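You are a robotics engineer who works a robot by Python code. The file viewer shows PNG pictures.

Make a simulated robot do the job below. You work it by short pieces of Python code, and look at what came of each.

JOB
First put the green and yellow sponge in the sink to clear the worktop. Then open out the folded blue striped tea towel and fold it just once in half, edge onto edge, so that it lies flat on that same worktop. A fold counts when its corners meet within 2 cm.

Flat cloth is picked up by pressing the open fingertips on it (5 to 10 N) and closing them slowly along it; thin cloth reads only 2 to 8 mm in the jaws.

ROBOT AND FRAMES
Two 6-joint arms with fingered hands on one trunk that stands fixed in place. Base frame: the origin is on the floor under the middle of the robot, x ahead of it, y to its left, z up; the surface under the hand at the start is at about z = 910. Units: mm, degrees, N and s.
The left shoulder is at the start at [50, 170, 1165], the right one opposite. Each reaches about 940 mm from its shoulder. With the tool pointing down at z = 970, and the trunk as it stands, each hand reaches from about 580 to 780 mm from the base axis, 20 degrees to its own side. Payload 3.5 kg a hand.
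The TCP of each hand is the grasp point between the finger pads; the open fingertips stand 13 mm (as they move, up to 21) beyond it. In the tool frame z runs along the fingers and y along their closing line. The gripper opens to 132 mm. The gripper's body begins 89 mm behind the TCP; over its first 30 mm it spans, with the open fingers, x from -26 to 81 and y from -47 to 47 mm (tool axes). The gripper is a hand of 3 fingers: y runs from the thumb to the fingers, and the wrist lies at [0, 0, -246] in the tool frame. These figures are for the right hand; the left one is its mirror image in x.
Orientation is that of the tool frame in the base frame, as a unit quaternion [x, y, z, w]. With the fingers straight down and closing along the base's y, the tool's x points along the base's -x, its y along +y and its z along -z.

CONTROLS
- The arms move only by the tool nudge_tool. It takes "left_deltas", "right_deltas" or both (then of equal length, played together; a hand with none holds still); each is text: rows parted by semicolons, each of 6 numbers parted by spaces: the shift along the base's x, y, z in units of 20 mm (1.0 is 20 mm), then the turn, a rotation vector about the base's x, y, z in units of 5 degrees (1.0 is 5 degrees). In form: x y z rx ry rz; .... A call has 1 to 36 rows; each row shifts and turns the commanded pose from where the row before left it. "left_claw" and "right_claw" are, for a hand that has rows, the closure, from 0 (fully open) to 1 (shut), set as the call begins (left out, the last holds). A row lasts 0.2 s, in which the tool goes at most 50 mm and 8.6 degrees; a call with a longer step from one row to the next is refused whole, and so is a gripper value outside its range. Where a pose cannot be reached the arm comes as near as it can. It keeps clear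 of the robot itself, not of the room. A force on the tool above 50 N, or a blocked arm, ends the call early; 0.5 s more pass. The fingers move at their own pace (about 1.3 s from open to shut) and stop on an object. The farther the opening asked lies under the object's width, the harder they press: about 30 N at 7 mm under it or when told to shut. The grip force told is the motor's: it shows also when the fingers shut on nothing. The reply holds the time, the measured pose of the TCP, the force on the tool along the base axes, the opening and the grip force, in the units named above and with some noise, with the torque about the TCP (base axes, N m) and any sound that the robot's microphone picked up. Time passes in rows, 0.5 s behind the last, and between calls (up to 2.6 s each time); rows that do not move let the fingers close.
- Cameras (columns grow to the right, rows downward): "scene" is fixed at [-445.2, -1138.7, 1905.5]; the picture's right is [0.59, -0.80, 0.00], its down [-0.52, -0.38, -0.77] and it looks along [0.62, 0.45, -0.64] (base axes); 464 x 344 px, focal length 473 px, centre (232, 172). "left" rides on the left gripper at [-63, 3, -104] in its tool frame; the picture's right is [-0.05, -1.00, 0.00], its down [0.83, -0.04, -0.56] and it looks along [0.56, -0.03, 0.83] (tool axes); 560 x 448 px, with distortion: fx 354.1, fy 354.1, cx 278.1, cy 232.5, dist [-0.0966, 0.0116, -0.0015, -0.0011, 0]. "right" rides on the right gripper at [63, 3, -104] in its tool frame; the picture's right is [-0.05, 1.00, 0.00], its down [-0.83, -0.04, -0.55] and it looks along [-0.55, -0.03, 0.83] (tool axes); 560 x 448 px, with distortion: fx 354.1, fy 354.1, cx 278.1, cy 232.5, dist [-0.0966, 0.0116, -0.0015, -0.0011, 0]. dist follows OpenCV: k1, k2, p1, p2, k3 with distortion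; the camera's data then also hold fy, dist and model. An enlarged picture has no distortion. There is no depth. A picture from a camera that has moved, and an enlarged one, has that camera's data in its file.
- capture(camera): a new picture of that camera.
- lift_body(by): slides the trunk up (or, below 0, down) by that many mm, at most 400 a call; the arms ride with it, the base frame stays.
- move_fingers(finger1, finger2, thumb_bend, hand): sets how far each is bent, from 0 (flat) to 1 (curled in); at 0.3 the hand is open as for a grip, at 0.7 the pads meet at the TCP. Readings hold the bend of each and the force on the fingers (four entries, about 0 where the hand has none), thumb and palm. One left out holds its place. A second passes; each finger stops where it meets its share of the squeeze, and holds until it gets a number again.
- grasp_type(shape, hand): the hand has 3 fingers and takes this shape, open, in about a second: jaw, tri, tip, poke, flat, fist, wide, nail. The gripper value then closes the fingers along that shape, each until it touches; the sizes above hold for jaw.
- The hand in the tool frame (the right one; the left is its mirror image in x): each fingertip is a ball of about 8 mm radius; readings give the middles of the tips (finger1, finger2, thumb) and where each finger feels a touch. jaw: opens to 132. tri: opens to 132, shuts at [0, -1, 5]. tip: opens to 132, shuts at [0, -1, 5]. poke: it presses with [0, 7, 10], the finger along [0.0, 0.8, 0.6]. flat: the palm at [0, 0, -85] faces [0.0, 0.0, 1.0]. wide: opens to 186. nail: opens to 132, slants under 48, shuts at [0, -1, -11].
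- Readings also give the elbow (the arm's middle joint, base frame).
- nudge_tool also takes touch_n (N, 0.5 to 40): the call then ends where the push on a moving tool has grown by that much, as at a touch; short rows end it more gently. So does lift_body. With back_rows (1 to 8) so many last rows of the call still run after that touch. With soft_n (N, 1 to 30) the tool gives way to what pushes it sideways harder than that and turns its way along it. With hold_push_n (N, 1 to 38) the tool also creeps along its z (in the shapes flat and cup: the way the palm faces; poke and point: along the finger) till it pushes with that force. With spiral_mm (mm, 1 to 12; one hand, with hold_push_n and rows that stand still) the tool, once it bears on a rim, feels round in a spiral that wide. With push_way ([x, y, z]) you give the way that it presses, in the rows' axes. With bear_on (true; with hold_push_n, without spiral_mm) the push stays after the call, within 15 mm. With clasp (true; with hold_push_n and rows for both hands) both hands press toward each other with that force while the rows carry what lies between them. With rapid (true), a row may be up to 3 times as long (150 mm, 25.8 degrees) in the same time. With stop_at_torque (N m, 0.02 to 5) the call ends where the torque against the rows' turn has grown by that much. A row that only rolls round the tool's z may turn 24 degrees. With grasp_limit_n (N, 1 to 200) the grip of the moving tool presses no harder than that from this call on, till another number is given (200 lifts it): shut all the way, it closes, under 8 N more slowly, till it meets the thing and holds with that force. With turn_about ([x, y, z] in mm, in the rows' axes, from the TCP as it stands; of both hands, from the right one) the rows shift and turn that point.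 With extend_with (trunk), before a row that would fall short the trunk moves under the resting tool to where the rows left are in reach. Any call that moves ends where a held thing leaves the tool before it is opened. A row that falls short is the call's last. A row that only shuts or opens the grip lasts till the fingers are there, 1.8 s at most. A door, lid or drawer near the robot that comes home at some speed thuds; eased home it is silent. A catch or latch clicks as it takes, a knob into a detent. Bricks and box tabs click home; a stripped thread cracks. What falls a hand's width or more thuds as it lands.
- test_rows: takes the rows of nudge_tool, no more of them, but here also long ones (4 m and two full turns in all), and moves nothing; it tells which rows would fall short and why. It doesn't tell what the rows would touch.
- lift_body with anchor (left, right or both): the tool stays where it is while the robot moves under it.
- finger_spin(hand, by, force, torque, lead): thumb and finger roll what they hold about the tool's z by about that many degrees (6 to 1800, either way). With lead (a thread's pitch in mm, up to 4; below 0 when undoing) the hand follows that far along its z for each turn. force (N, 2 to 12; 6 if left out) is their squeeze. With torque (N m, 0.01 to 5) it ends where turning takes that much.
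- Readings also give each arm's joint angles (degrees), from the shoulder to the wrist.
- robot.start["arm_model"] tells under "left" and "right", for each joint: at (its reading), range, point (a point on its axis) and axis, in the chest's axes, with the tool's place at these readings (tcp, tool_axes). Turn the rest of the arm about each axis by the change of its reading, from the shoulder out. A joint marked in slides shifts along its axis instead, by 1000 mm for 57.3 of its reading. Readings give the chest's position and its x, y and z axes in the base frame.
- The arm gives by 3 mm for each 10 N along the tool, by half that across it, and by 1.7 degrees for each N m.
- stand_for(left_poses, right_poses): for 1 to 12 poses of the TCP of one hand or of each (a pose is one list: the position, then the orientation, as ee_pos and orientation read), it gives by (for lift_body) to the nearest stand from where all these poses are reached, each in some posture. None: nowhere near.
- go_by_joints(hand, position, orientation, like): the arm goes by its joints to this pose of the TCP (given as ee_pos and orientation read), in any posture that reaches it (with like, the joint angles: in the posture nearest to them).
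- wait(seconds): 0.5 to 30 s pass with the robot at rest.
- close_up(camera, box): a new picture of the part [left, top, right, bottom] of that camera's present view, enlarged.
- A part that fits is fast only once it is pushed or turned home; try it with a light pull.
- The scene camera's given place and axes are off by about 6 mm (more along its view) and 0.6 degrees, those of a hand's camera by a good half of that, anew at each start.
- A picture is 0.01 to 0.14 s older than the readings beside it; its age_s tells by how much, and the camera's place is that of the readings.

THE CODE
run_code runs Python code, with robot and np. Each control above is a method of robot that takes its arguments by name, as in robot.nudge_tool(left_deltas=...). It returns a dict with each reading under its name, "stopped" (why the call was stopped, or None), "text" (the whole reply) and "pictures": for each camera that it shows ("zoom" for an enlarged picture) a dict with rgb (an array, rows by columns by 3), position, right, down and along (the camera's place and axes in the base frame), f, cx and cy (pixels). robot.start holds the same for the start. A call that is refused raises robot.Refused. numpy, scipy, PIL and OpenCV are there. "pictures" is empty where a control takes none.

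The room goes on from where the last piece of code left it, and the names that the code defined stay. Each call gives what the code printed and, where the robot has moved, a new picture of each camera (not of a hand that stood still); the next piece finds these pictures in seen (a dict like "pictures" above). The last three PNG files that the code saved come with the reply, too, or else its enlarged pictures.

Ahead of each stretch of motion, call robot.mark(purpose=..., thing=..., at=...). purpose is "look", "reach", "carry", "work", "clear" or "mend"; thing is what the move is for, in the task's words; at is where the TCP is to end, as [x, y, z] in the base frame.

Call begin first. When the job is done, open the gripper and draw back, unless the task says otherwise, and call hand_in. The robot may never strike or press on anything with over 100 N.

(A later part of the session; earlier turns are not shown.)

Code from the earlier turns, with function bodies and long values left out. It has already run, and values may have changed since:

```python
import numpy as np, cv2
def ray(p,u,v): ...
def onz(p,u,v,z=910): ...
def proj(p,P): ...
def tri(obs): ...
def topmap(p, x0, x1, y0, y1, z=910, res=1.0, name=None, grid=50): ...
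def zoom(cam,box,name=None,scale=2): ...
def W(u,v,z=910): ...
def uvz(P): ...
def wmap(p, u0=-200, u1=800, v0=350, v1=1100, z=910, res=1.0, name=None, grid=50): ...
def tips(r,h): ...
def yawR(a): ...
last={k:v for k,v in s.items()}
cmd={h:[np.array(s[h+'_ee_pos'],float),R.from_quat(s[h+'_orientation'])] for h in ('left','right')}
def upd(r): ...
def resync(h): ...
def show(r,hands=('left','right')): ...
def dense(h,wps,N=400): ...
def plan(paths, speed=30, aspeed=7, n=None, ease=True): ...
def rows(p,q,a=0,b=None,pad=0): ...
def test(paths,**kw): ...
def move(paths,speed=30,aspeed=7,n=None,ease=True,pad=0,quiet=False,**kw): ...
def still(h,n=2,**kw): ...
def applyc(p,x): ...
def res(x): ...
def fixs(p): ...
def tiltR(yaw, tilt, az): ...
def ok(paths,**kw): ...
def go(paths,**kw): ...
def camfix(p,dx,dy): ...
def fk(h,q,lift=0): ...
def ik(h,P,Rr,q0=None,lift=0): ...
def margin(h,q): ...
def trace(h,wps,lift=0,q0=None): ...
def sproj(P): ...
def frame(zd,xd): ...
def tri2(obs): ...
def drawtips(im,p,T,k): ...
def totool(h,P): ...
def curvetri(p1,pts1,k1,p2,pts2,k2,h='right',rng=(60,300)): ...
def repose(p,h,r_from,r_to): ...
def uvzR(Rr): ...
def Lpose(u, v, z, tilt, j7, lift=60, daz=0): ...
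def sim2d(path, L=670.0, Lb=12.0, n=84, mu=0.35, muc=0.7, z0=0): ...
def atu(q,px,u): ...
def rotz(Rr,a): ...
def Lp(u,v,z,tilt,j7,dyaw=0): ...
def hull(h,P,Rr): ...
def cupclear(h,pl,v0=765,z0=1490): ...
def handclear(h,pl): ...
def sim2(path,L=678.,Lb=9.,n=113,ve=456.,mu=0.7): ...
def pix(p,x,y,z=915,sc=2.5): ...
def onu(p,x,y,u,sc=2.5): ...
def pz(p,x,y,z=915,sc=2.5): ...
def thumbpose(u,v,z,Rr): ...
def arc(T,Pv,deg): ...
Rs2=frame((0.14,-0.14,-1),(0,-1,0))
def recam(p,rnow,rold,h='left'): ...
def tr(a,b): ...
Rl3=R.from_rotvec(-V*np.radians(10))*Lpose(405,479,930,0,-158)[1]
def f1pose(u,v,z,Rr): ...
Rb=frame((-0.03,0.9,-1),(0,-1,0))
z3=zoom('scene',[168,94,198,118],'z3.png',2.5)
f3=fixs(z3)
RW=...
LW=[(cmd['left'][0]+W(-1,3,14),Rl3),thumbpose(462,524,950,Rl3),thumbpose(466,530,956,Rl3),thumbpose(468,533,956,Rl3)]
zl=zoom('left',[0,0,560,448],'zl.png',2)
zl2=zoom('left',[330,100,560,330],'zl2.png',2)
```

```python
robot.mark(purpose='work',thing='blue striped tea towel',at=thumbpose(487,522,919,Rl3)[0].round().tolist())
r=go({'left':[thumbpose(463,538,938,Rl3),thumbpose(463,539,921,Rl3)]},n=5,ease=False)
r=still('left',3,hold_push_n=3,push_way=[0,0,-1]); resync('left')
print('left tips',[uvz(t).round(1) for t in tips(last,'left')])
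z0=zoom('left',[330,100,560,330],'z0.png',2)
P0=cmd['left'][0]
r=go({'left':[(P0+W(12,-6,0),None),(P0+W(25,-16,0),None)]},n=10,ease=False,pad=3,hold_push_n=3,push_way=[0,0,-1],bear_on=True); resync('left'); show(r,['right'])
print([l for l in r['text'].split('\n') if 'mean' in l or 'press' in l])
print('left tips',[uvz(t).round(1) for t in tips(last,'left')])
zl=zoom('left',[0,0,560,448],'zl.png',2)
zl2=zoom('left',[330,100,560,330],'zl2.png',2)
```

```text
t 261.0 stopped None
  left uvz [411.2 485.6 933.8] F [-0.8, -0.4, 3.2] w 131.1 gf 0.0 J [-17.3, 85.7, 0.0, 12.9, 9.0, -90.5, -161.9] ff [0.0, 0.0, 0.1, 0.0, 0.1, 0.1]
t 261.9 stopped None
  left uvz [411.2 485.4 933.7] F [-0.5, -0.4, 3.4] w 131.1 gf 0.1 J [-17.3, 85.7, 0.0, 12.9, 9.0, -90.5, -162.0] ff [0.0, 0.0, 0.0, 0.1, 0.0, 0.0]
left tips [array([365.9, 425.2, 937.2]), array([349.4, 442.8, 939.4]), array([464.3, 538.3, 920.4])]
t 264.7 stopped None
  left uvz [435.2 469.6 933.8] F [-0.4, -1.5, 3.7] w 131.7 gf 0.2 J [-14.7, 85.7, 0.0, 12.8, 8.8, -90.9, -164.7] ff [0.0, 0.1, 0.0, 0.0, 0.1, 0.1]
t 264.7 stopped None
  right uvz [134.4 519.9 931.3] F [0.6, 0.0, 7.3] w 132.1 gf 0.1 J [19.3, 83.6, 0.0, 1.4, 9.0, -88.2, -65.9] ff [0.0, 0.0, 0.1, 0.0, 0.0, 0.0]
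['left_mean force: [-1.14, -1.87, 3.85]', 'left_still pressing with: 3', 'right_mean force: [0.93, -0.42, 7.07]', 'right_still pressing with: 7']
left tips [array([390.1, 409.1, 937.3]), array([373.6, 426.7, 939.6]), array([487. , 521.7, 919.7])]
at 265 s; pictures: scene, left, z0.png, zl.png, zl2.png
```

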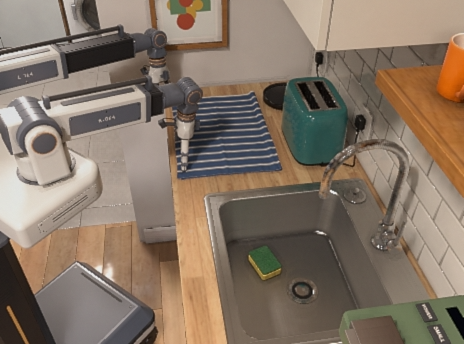

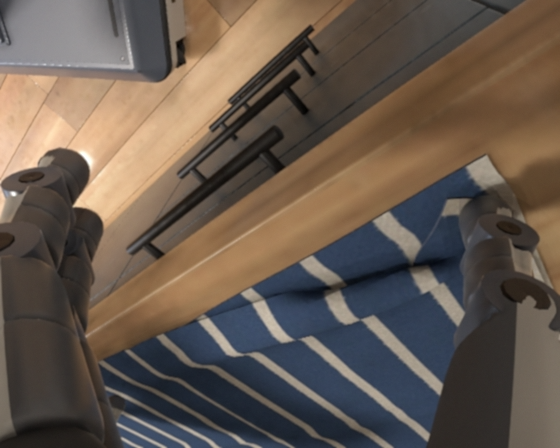

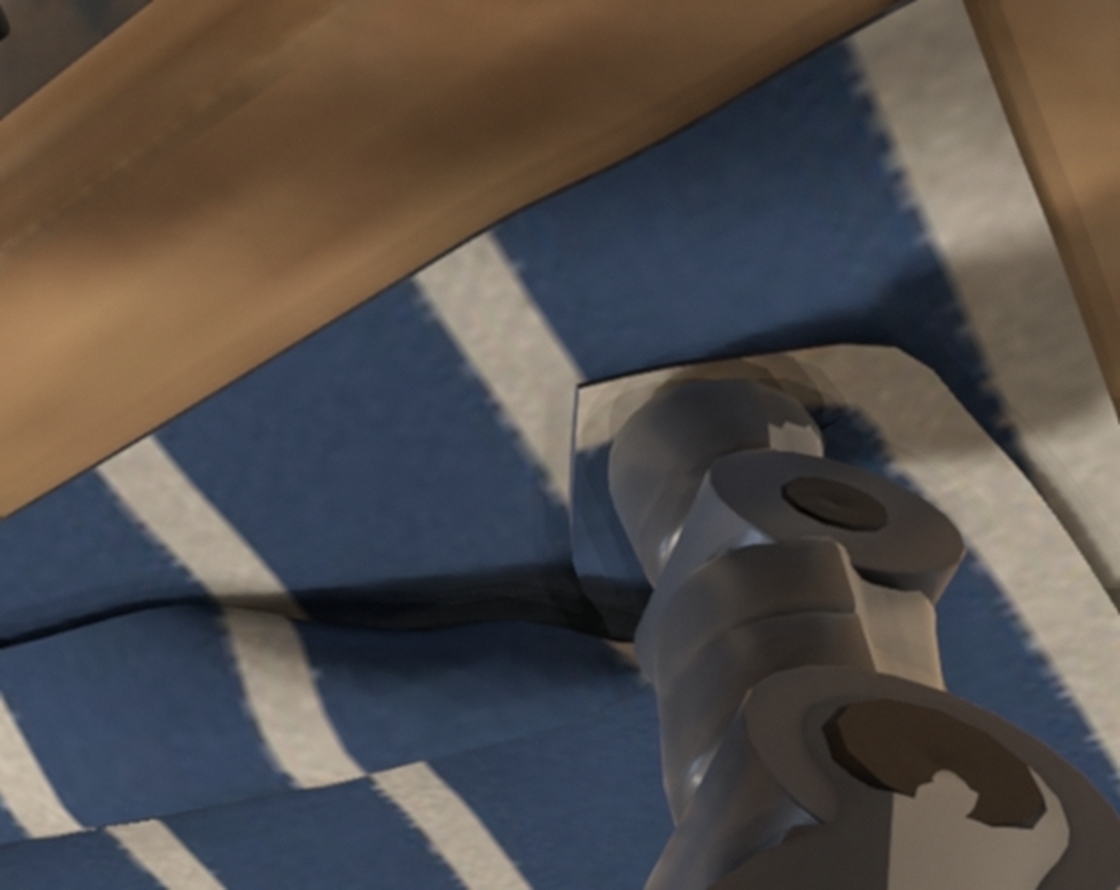

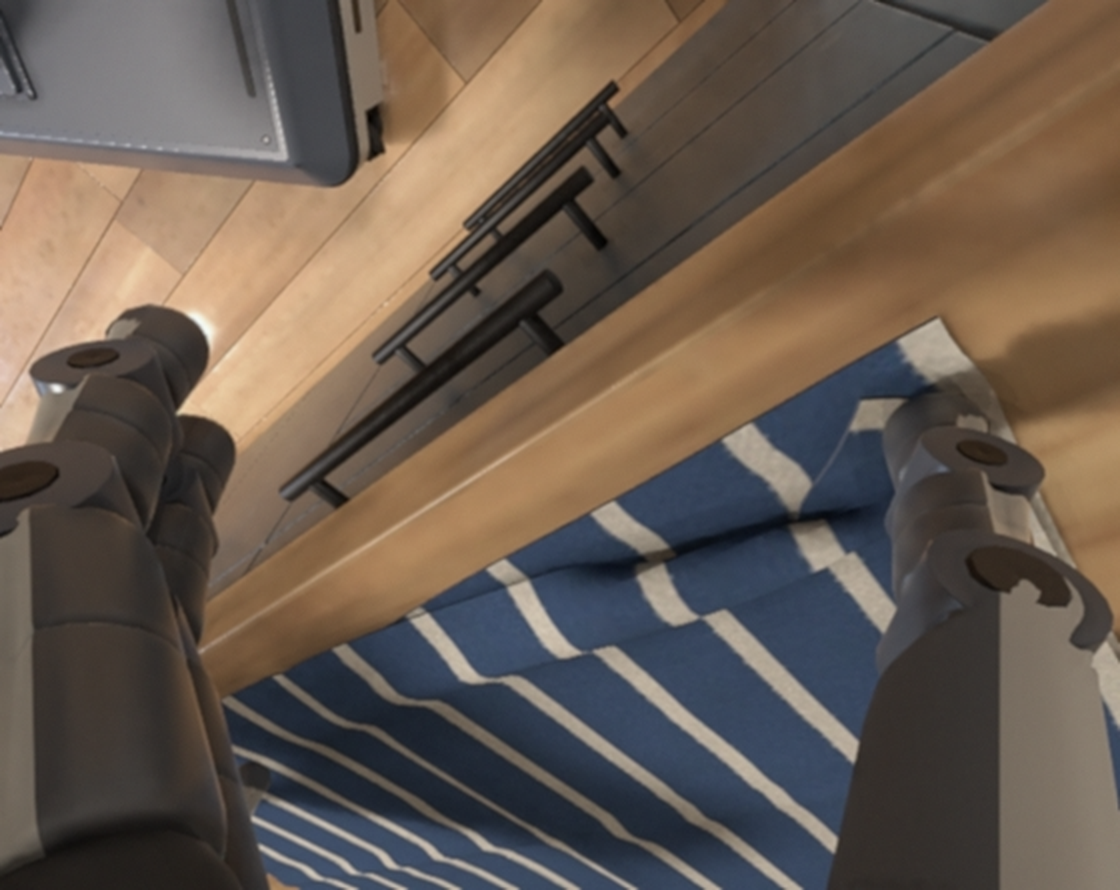

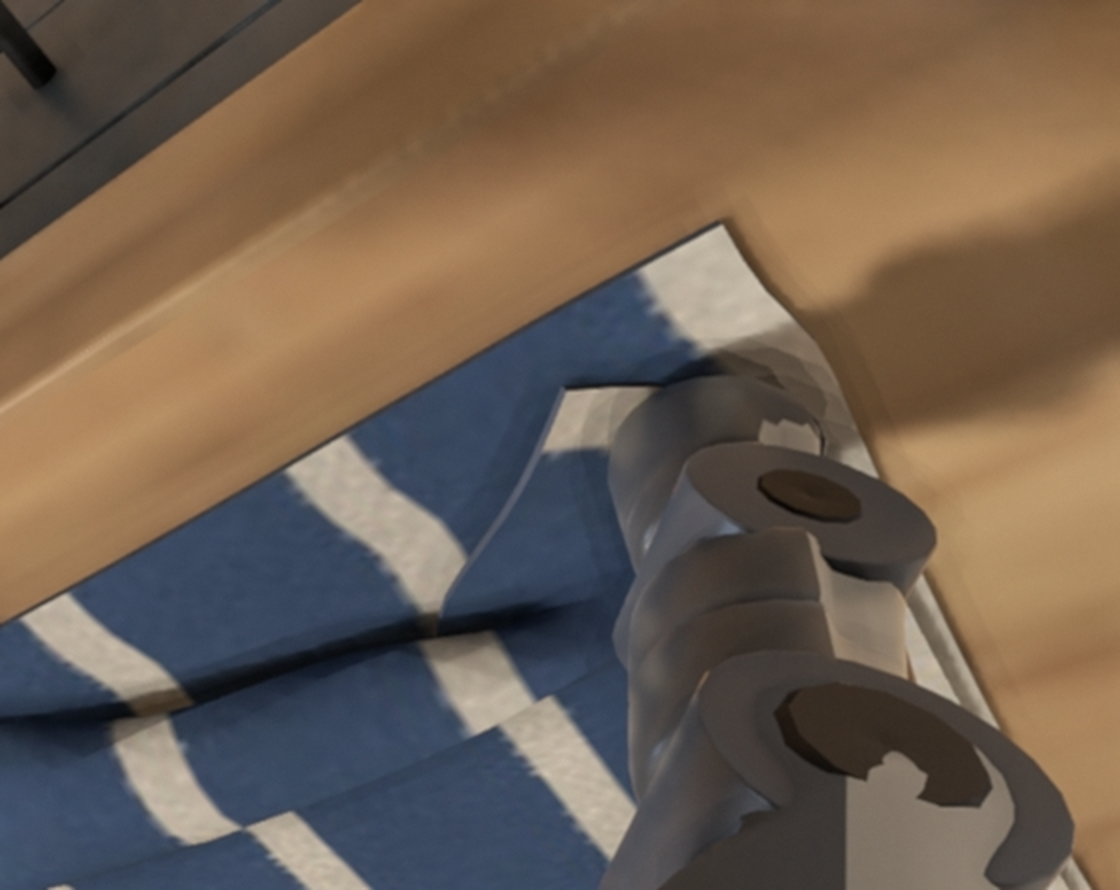

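```python
for n,(x,y,z) in dict(C=(563,388,917),S=(440,610,917),fold2=(462,636,921),fold3=(140,718,921),ridge2=(515,715,930),b2=(315,450,914),B=(722,222,914)).items():
    print(n,uvz(onz(zl2,x/2,y/2,z)).round(1))
im=wmap(zl,260,540,460,700,z=916,res=0.28,name='ml.png',grid=20)
zs=zoom('scene',[130,50,300,195],'a.png',2.5)
im=wmap(fixs(zs),-80,560,420,900,z=915,res=0.6,name='m.png')
```

```text
C [482.2 506.4 917. ]
S [458.5 527.1 917. ]
fold2 [459.8 528.2 921. ]
fold3 [421.6 520.2 921. ]
ridge2 [461.7 533.  930. ]
b2 [458.1 501.4 914. ]
B [500.5 499.9 914. ]
at 265 s; pictures: ml.png, a.png, m.png
```

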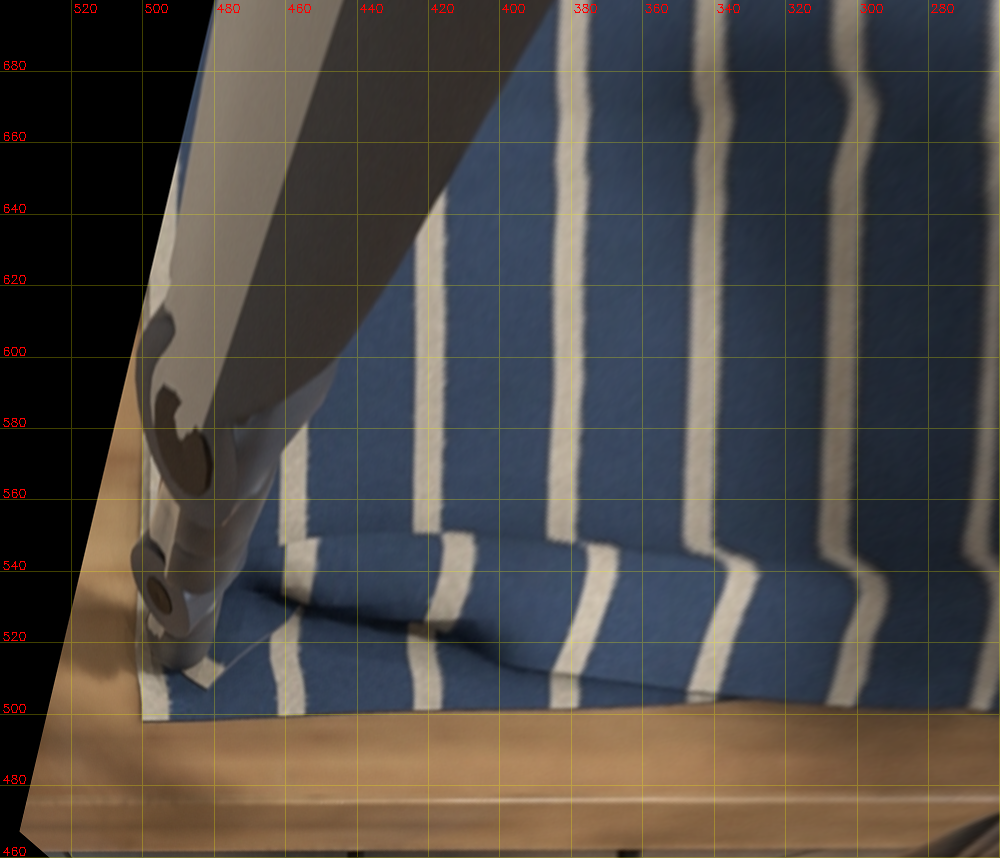

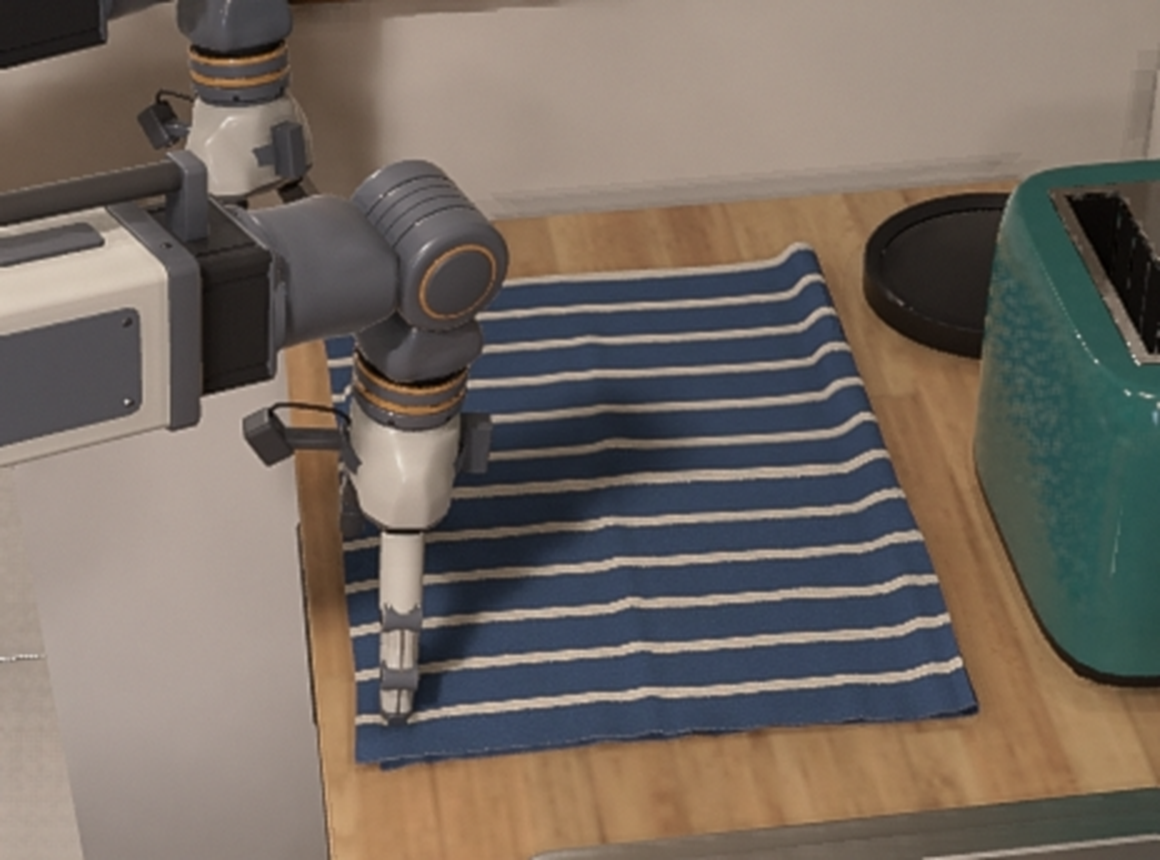

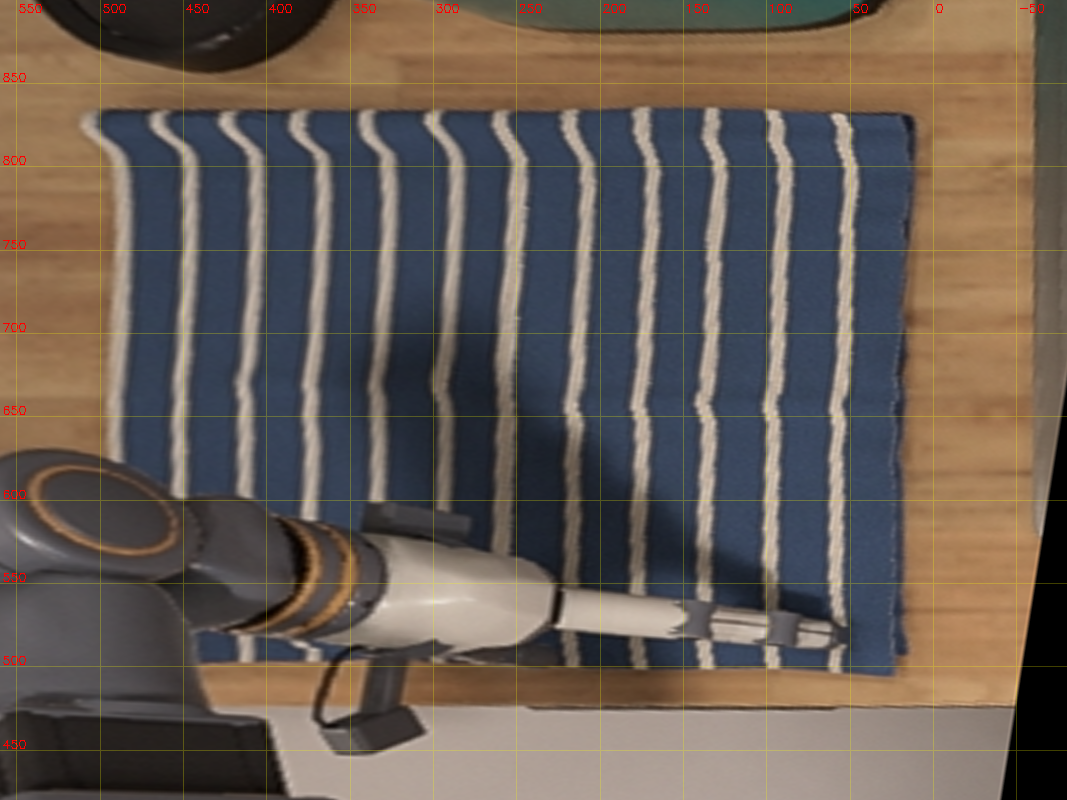

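```python
P0=cmd['left'][0]
robot.mark(purpose='work',thing='blue striped tea towel',at=(P0+W(7,-12,0)).round().tolist())
r=go({'left':[(P0+W(7,-12,0),None)]},n=6,ease=False,pad=3,hold_push_n=3.5,push_way=[0,0,-1],bear_on=True); resync('left'); show(r,['right'])
print([l for l in r['text'].split('\n') if 'mean' in l or 'press' in l])
print('left tips',[uvz(t).round(1) for t in tips(last,'left')])
zl=zoom('left',[0,0,560,448],'zl.png',2)
zl2=zoom('left',[330,100,560,330],'zl2.png',2)
im=wmap(zl,260,540,460,700,z=916,res=0.28,name='ml.png',grid=20)
```

```text
t 267.0 stopped None
  left uvz [444.1 456.5 935. ] F [-1.7, -1.3, 3.4] w 131.6 gf 0.1 J [-13.6, 85.6, 0.0, 12.4, 8.7, -91.0, -165.7] ff [0.0, 0.1, 0.1, 0.0, 0.0, 0.0]
t 267.0 stopped None
  right uvz [135.1 519.8 931.1] F [0.3, 0.2, 6.5] w 131.6 gf 0.1 J [19.3, 83.6, 0.0, 1.4, 9.1, -88.1, -65.9] ff [0.0, 0.1, 0.0, 0.1, 0.0, 0.0]
['left_mean force: [-0.53, -1.05, 2.52]', 'left_still pressing with: 3.5', 'right_mean force: [0.73, 0.7, 7.33]', 'right_still pressing with: 7']
left tips [array([398.7, 396.2, 938.5]), array([382.3, 413.9, 940.7]), array([497.2, 509. , 921.5])]
at 267 s; pictures: scene, left, zl.png, zl2.png, ml.png
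```

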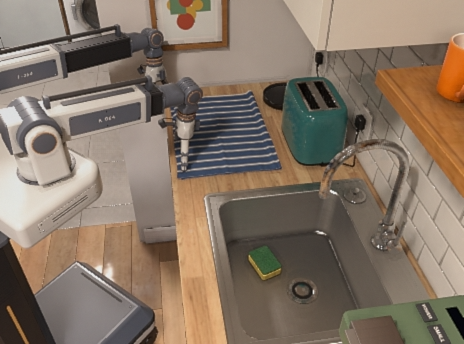

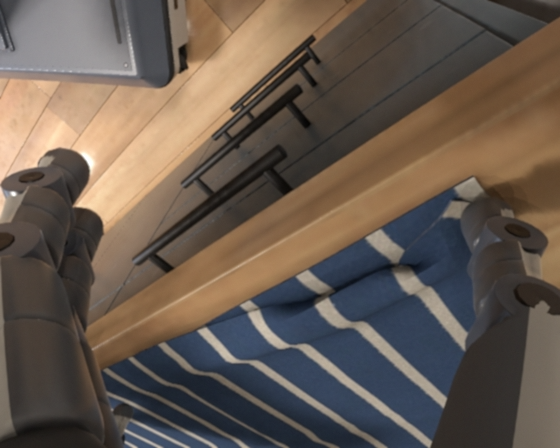

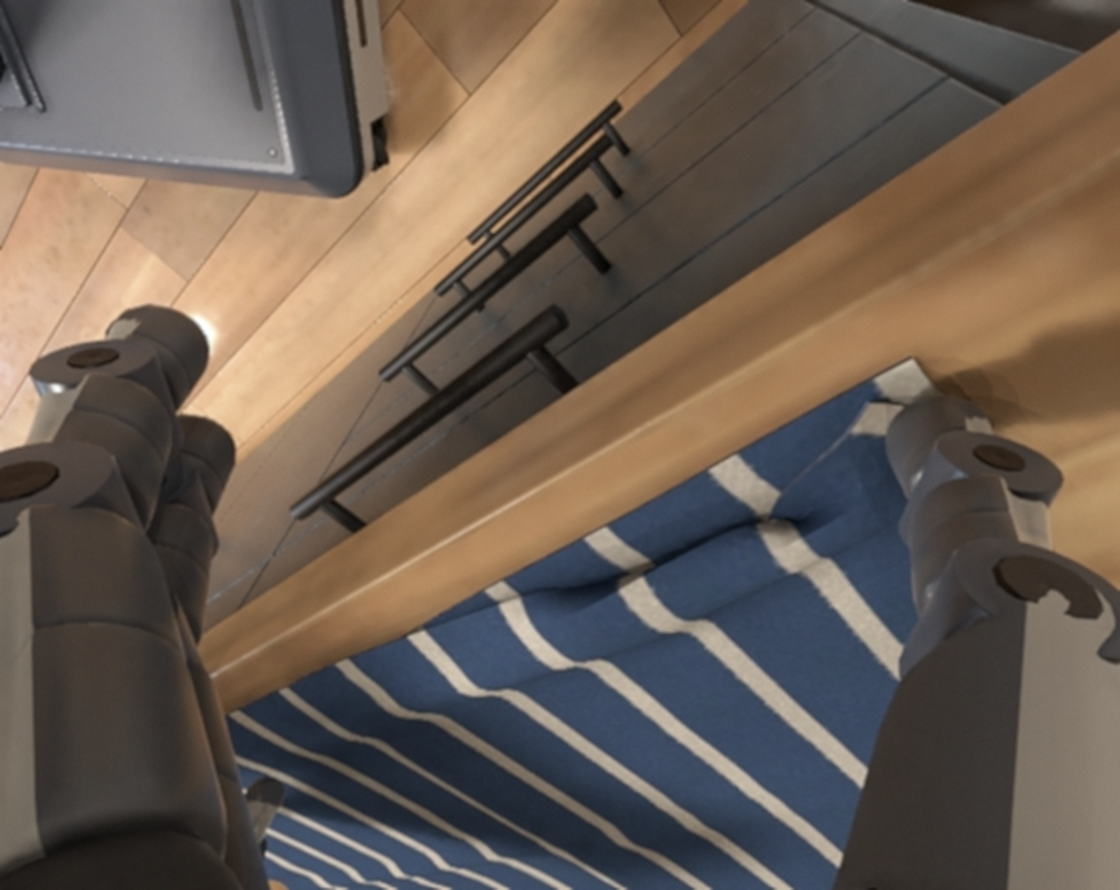

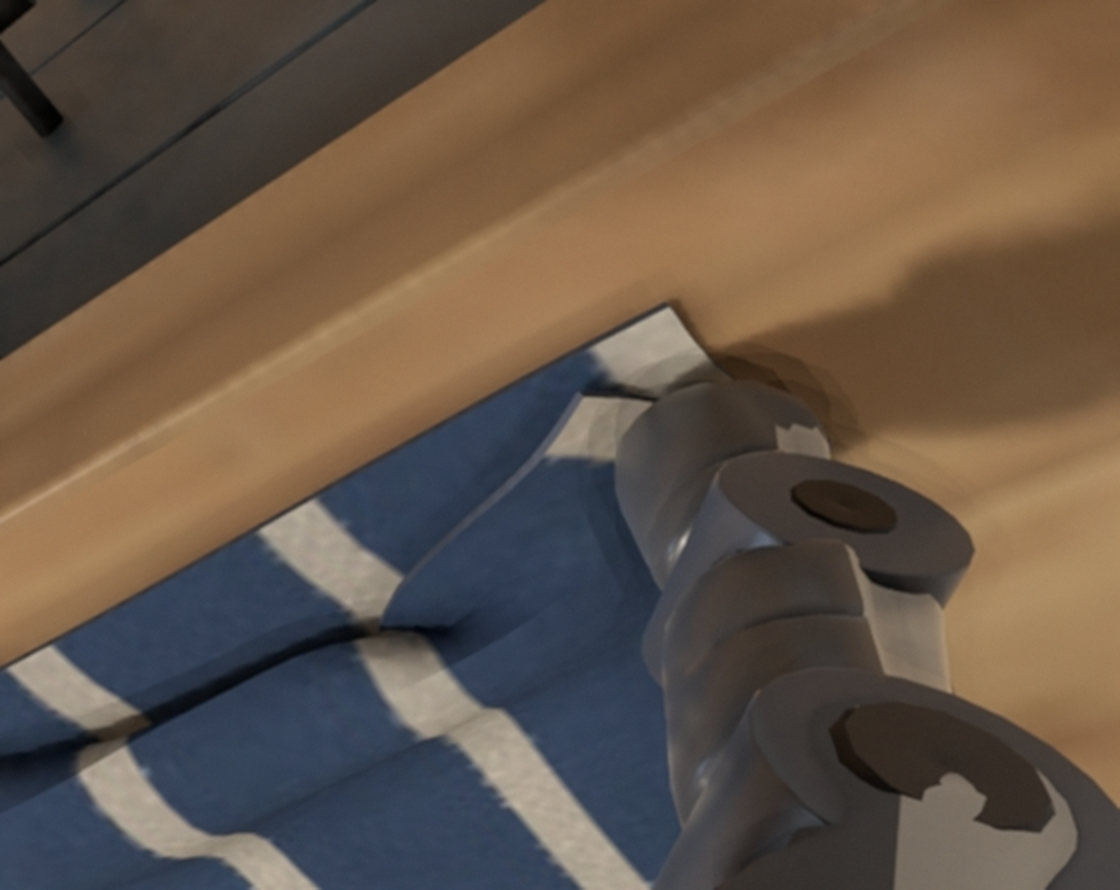

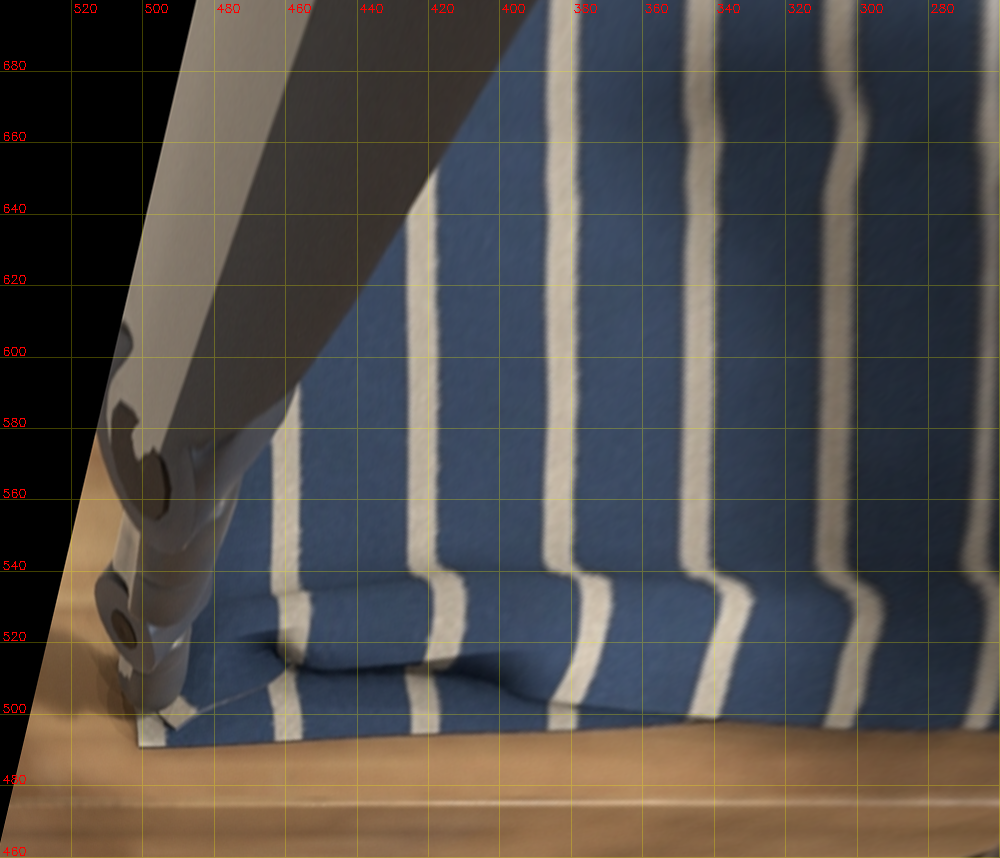

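```python
P0=cmd['left'][0]
robot.mark(purpose='clear',thing='blue striped tea towel',at=(P0+W(16,14,45)).round().tolist())
r=go({'left':[(P0+W(0,0,12),None),(P0+W(16,14,45),None)]},n=6); show(r,['right'])
zl=zoom('left',[0,0,560,448],'zl.png',2)
zl2=zoom('left',[260,90,520,330],'zl2.png',2)
im=wmap(zl,260,540,460,700,z=916,res=0.28,name='ml.png',grid=20)
```

```text
t 268.6 stopped None
  left uvz [459.8 471.3 976.5] F [-1.7, -0.1, -0.7] w 131.8 gf 0.1 J [-13.0, 89.5, 0.0, 13.5, 8.7, -95.3, -165.5] ff [0.0, 0.0, 0.0, 0.0, 0.0, 0.0]
t 268.6 stopped None
  right uvz [134.8 520.1 931.6] F [1.2, 0.3, 7.4] w 131.9 gf 0.0 J [19.4, 83.7, 0.0, 1.4, 9.1, -88.3, -65.8] ff [0.1, 0.1, 0.0, 0.0, 0.0, 0.0]
at 269 s; pictures: scene, left, zl.png, zl2.png, ml.png
```

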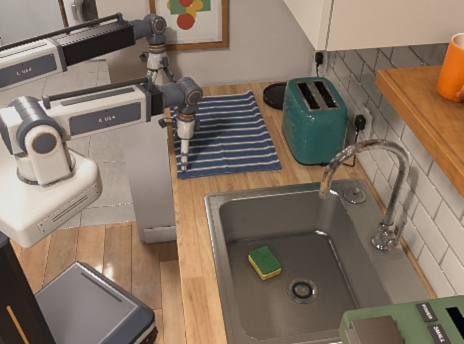

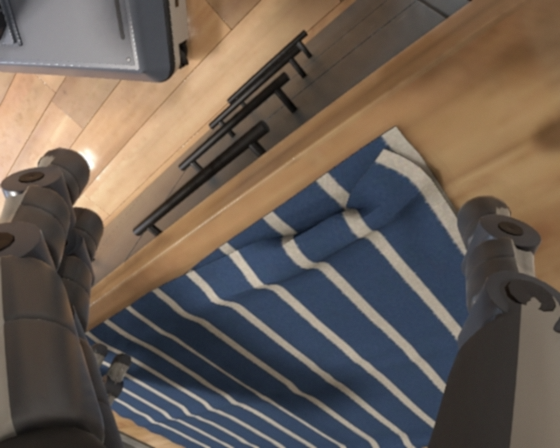

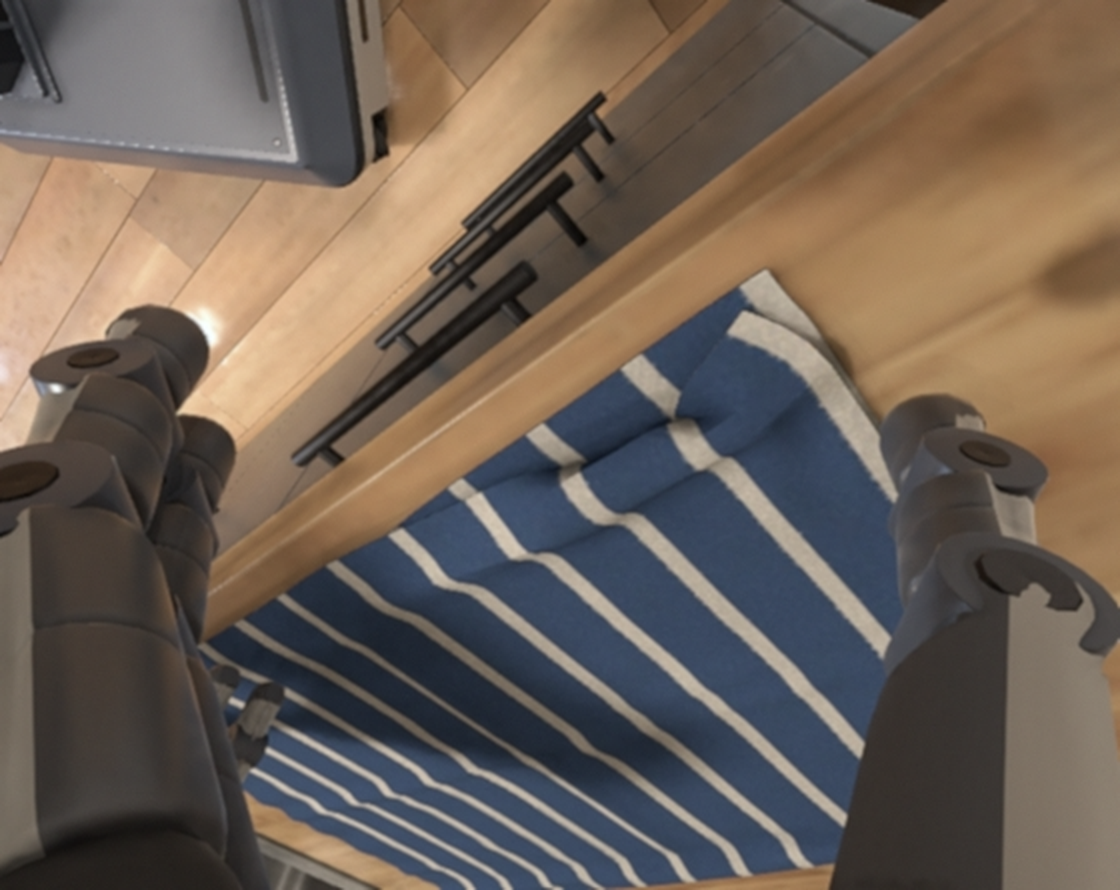

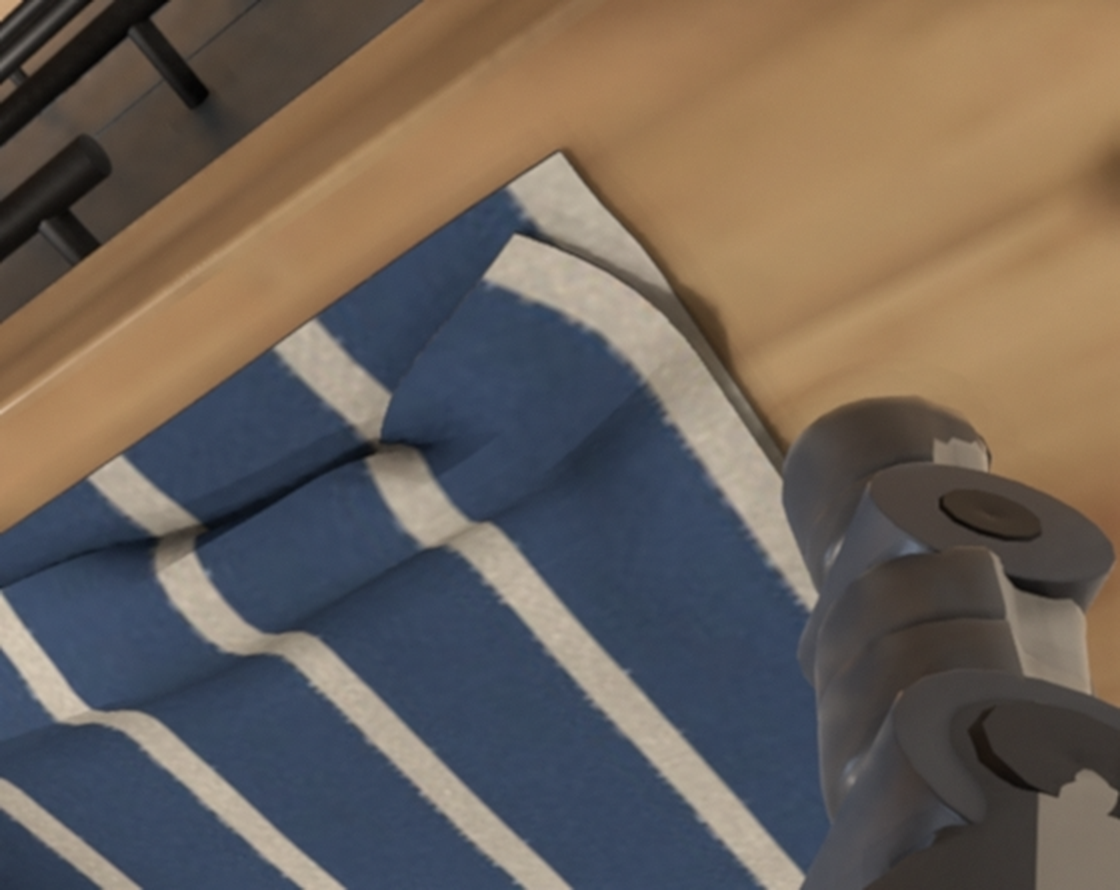

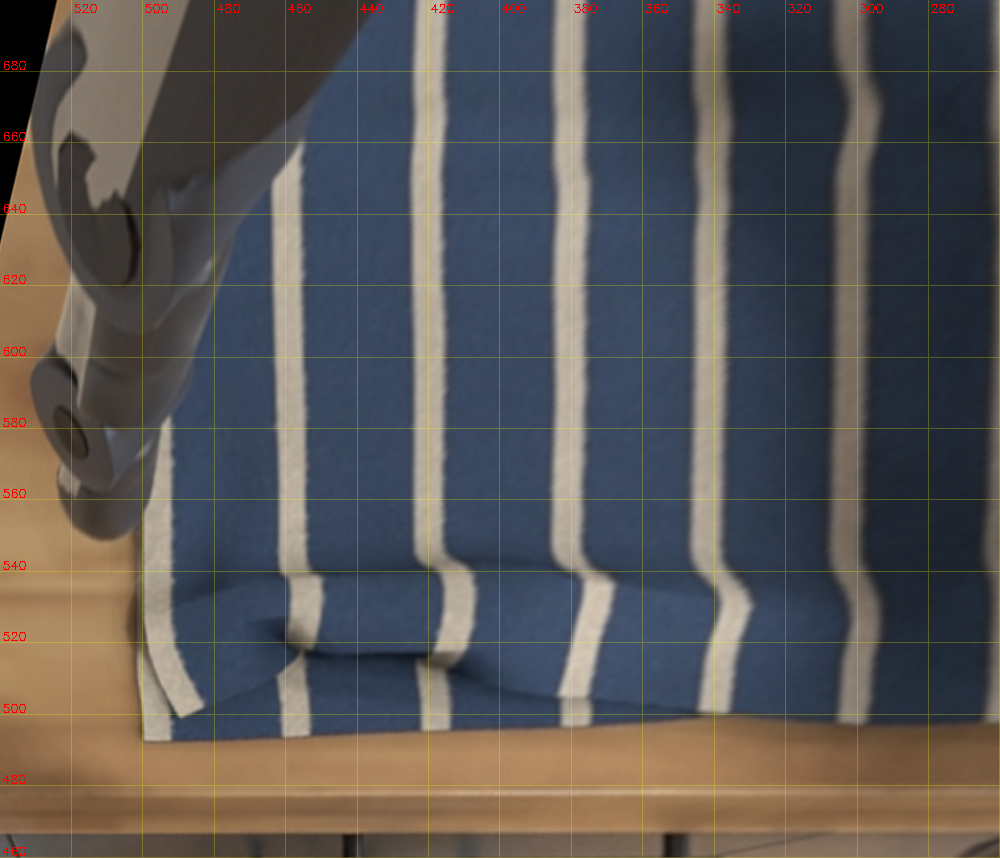

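```python
zs=zoom('scene',[130,50,300,195],'a.png',2.5); wmap(fixs(zs),-80,560,420,900,z=915,res=0.6,name='m.png')
resync('left');resync('right')
Rr=cmd['right'][1]; Rl=cmd['left'][1]
pr=[(W(135,522,960),Rr),(W(130,560,1020),Rr),(W(110,610,1090),Rr)]
pl_=[(W(460,471,1000),Rl),(W(455,468,1045),Rl),(W(445,465,1100),Rl)]
trace('right',pr,60); trace('left',pl_,60)
print(ok({'left':pl_,'right':pr},speed=100))
```

```text
right [135. 522. 960.] tz [ 0.11 -0.14 -0.98] q [ 19.  87.   2.   9. -92. -65.] margin 7.5
right [ 130.  560. 1020.] tz [ 0.11 -0.14 -0.98] q [  22.   94.    3.    9. -100.  -67.] margin 15.4
right [ 110.  610. 1090.] tz [ 0.11 -0.14 -0.98] q [  26.  102.    6.    9. -107.  -70.] margin 7.6
left [ 460.  471. 1000.] tz [-0.18 -0.01 -0.98] q [ -13.   91.   14.    9.  -97. -165.] margin 6.9
left [ 455.  468. 1045.] tz [-0.18 -0.01 -0.98] q [ -13.   95.   14.    9. -101. -164.] margin 7.7
left [ 445.  465. 1100.] tz [-0.18 -0.01 -0.98] q [ -14.  100.   13.    9. -106. -163.] margin 9.0
True
at 269 s; pictures: scene, a.png, m.png
```

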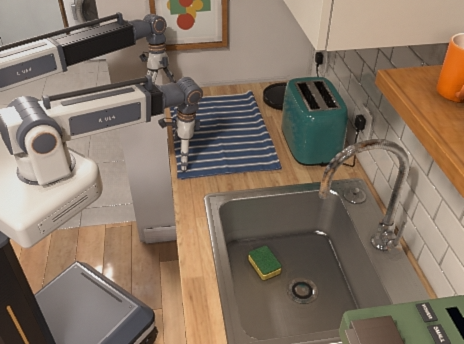

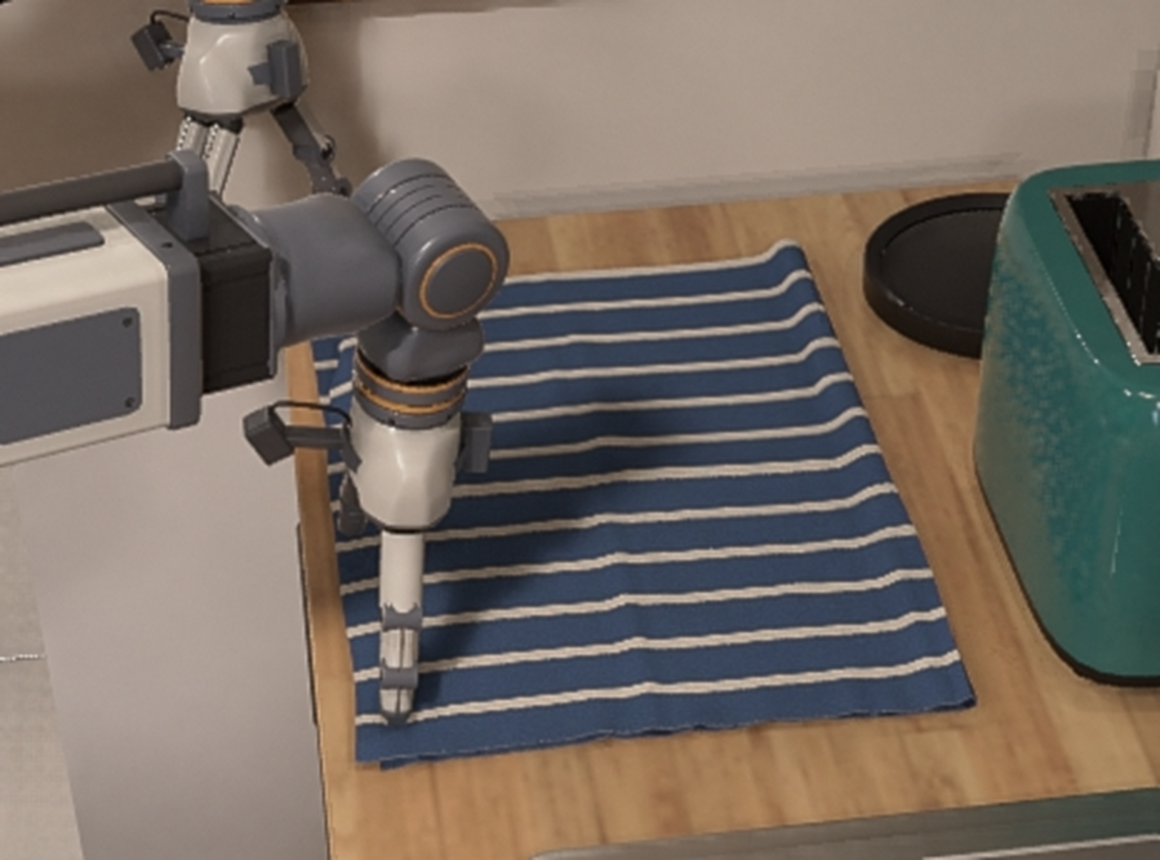

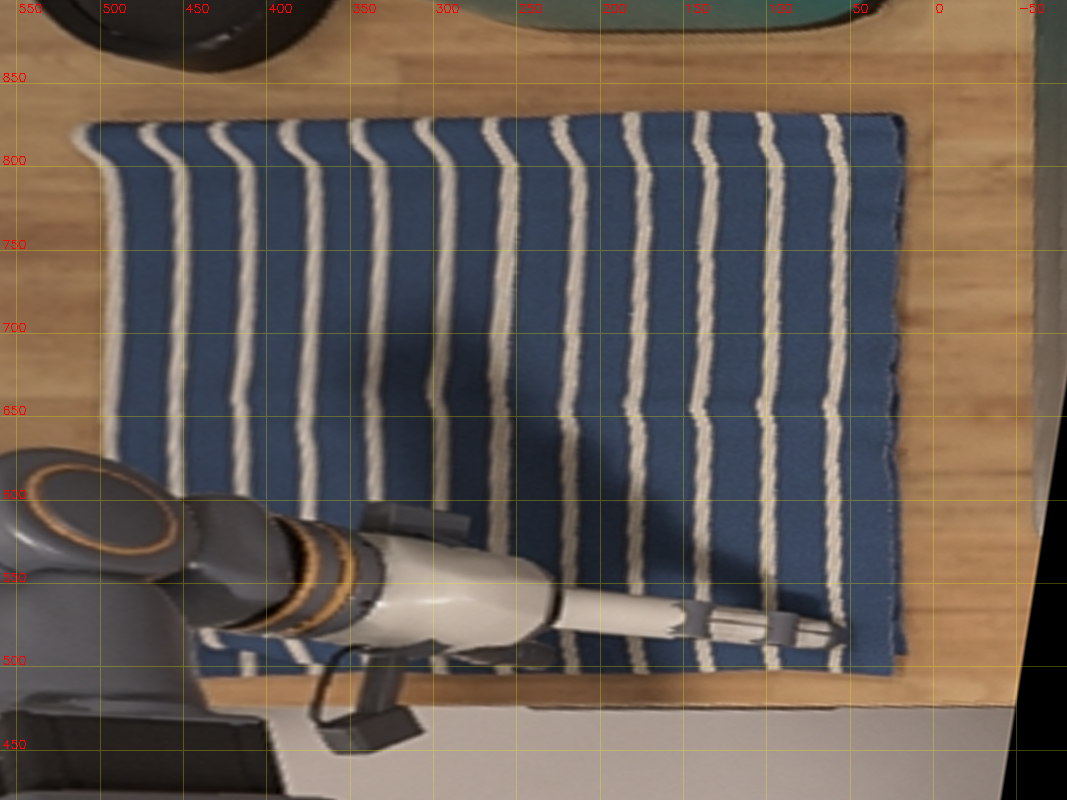

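```python
from PIL import Image
pl0=robot.capture(camera='left')['pictures']['left']
Image.fromarray(pl0['rgb']).resize((1120,896),Image.LANCZOS).save('l.png')
pr0=robot.capture(camera='right')['pictures']['right']
Image.fromarray(pr0['rgb']).resize((1120,896),Image.LANCZOS).save('r.png')
wmap(pl0,280,540,450,650,z=915,res=0.3,name='m.png')
```

```text
at 269 s; pictures: l.png, r.png, m.png
```

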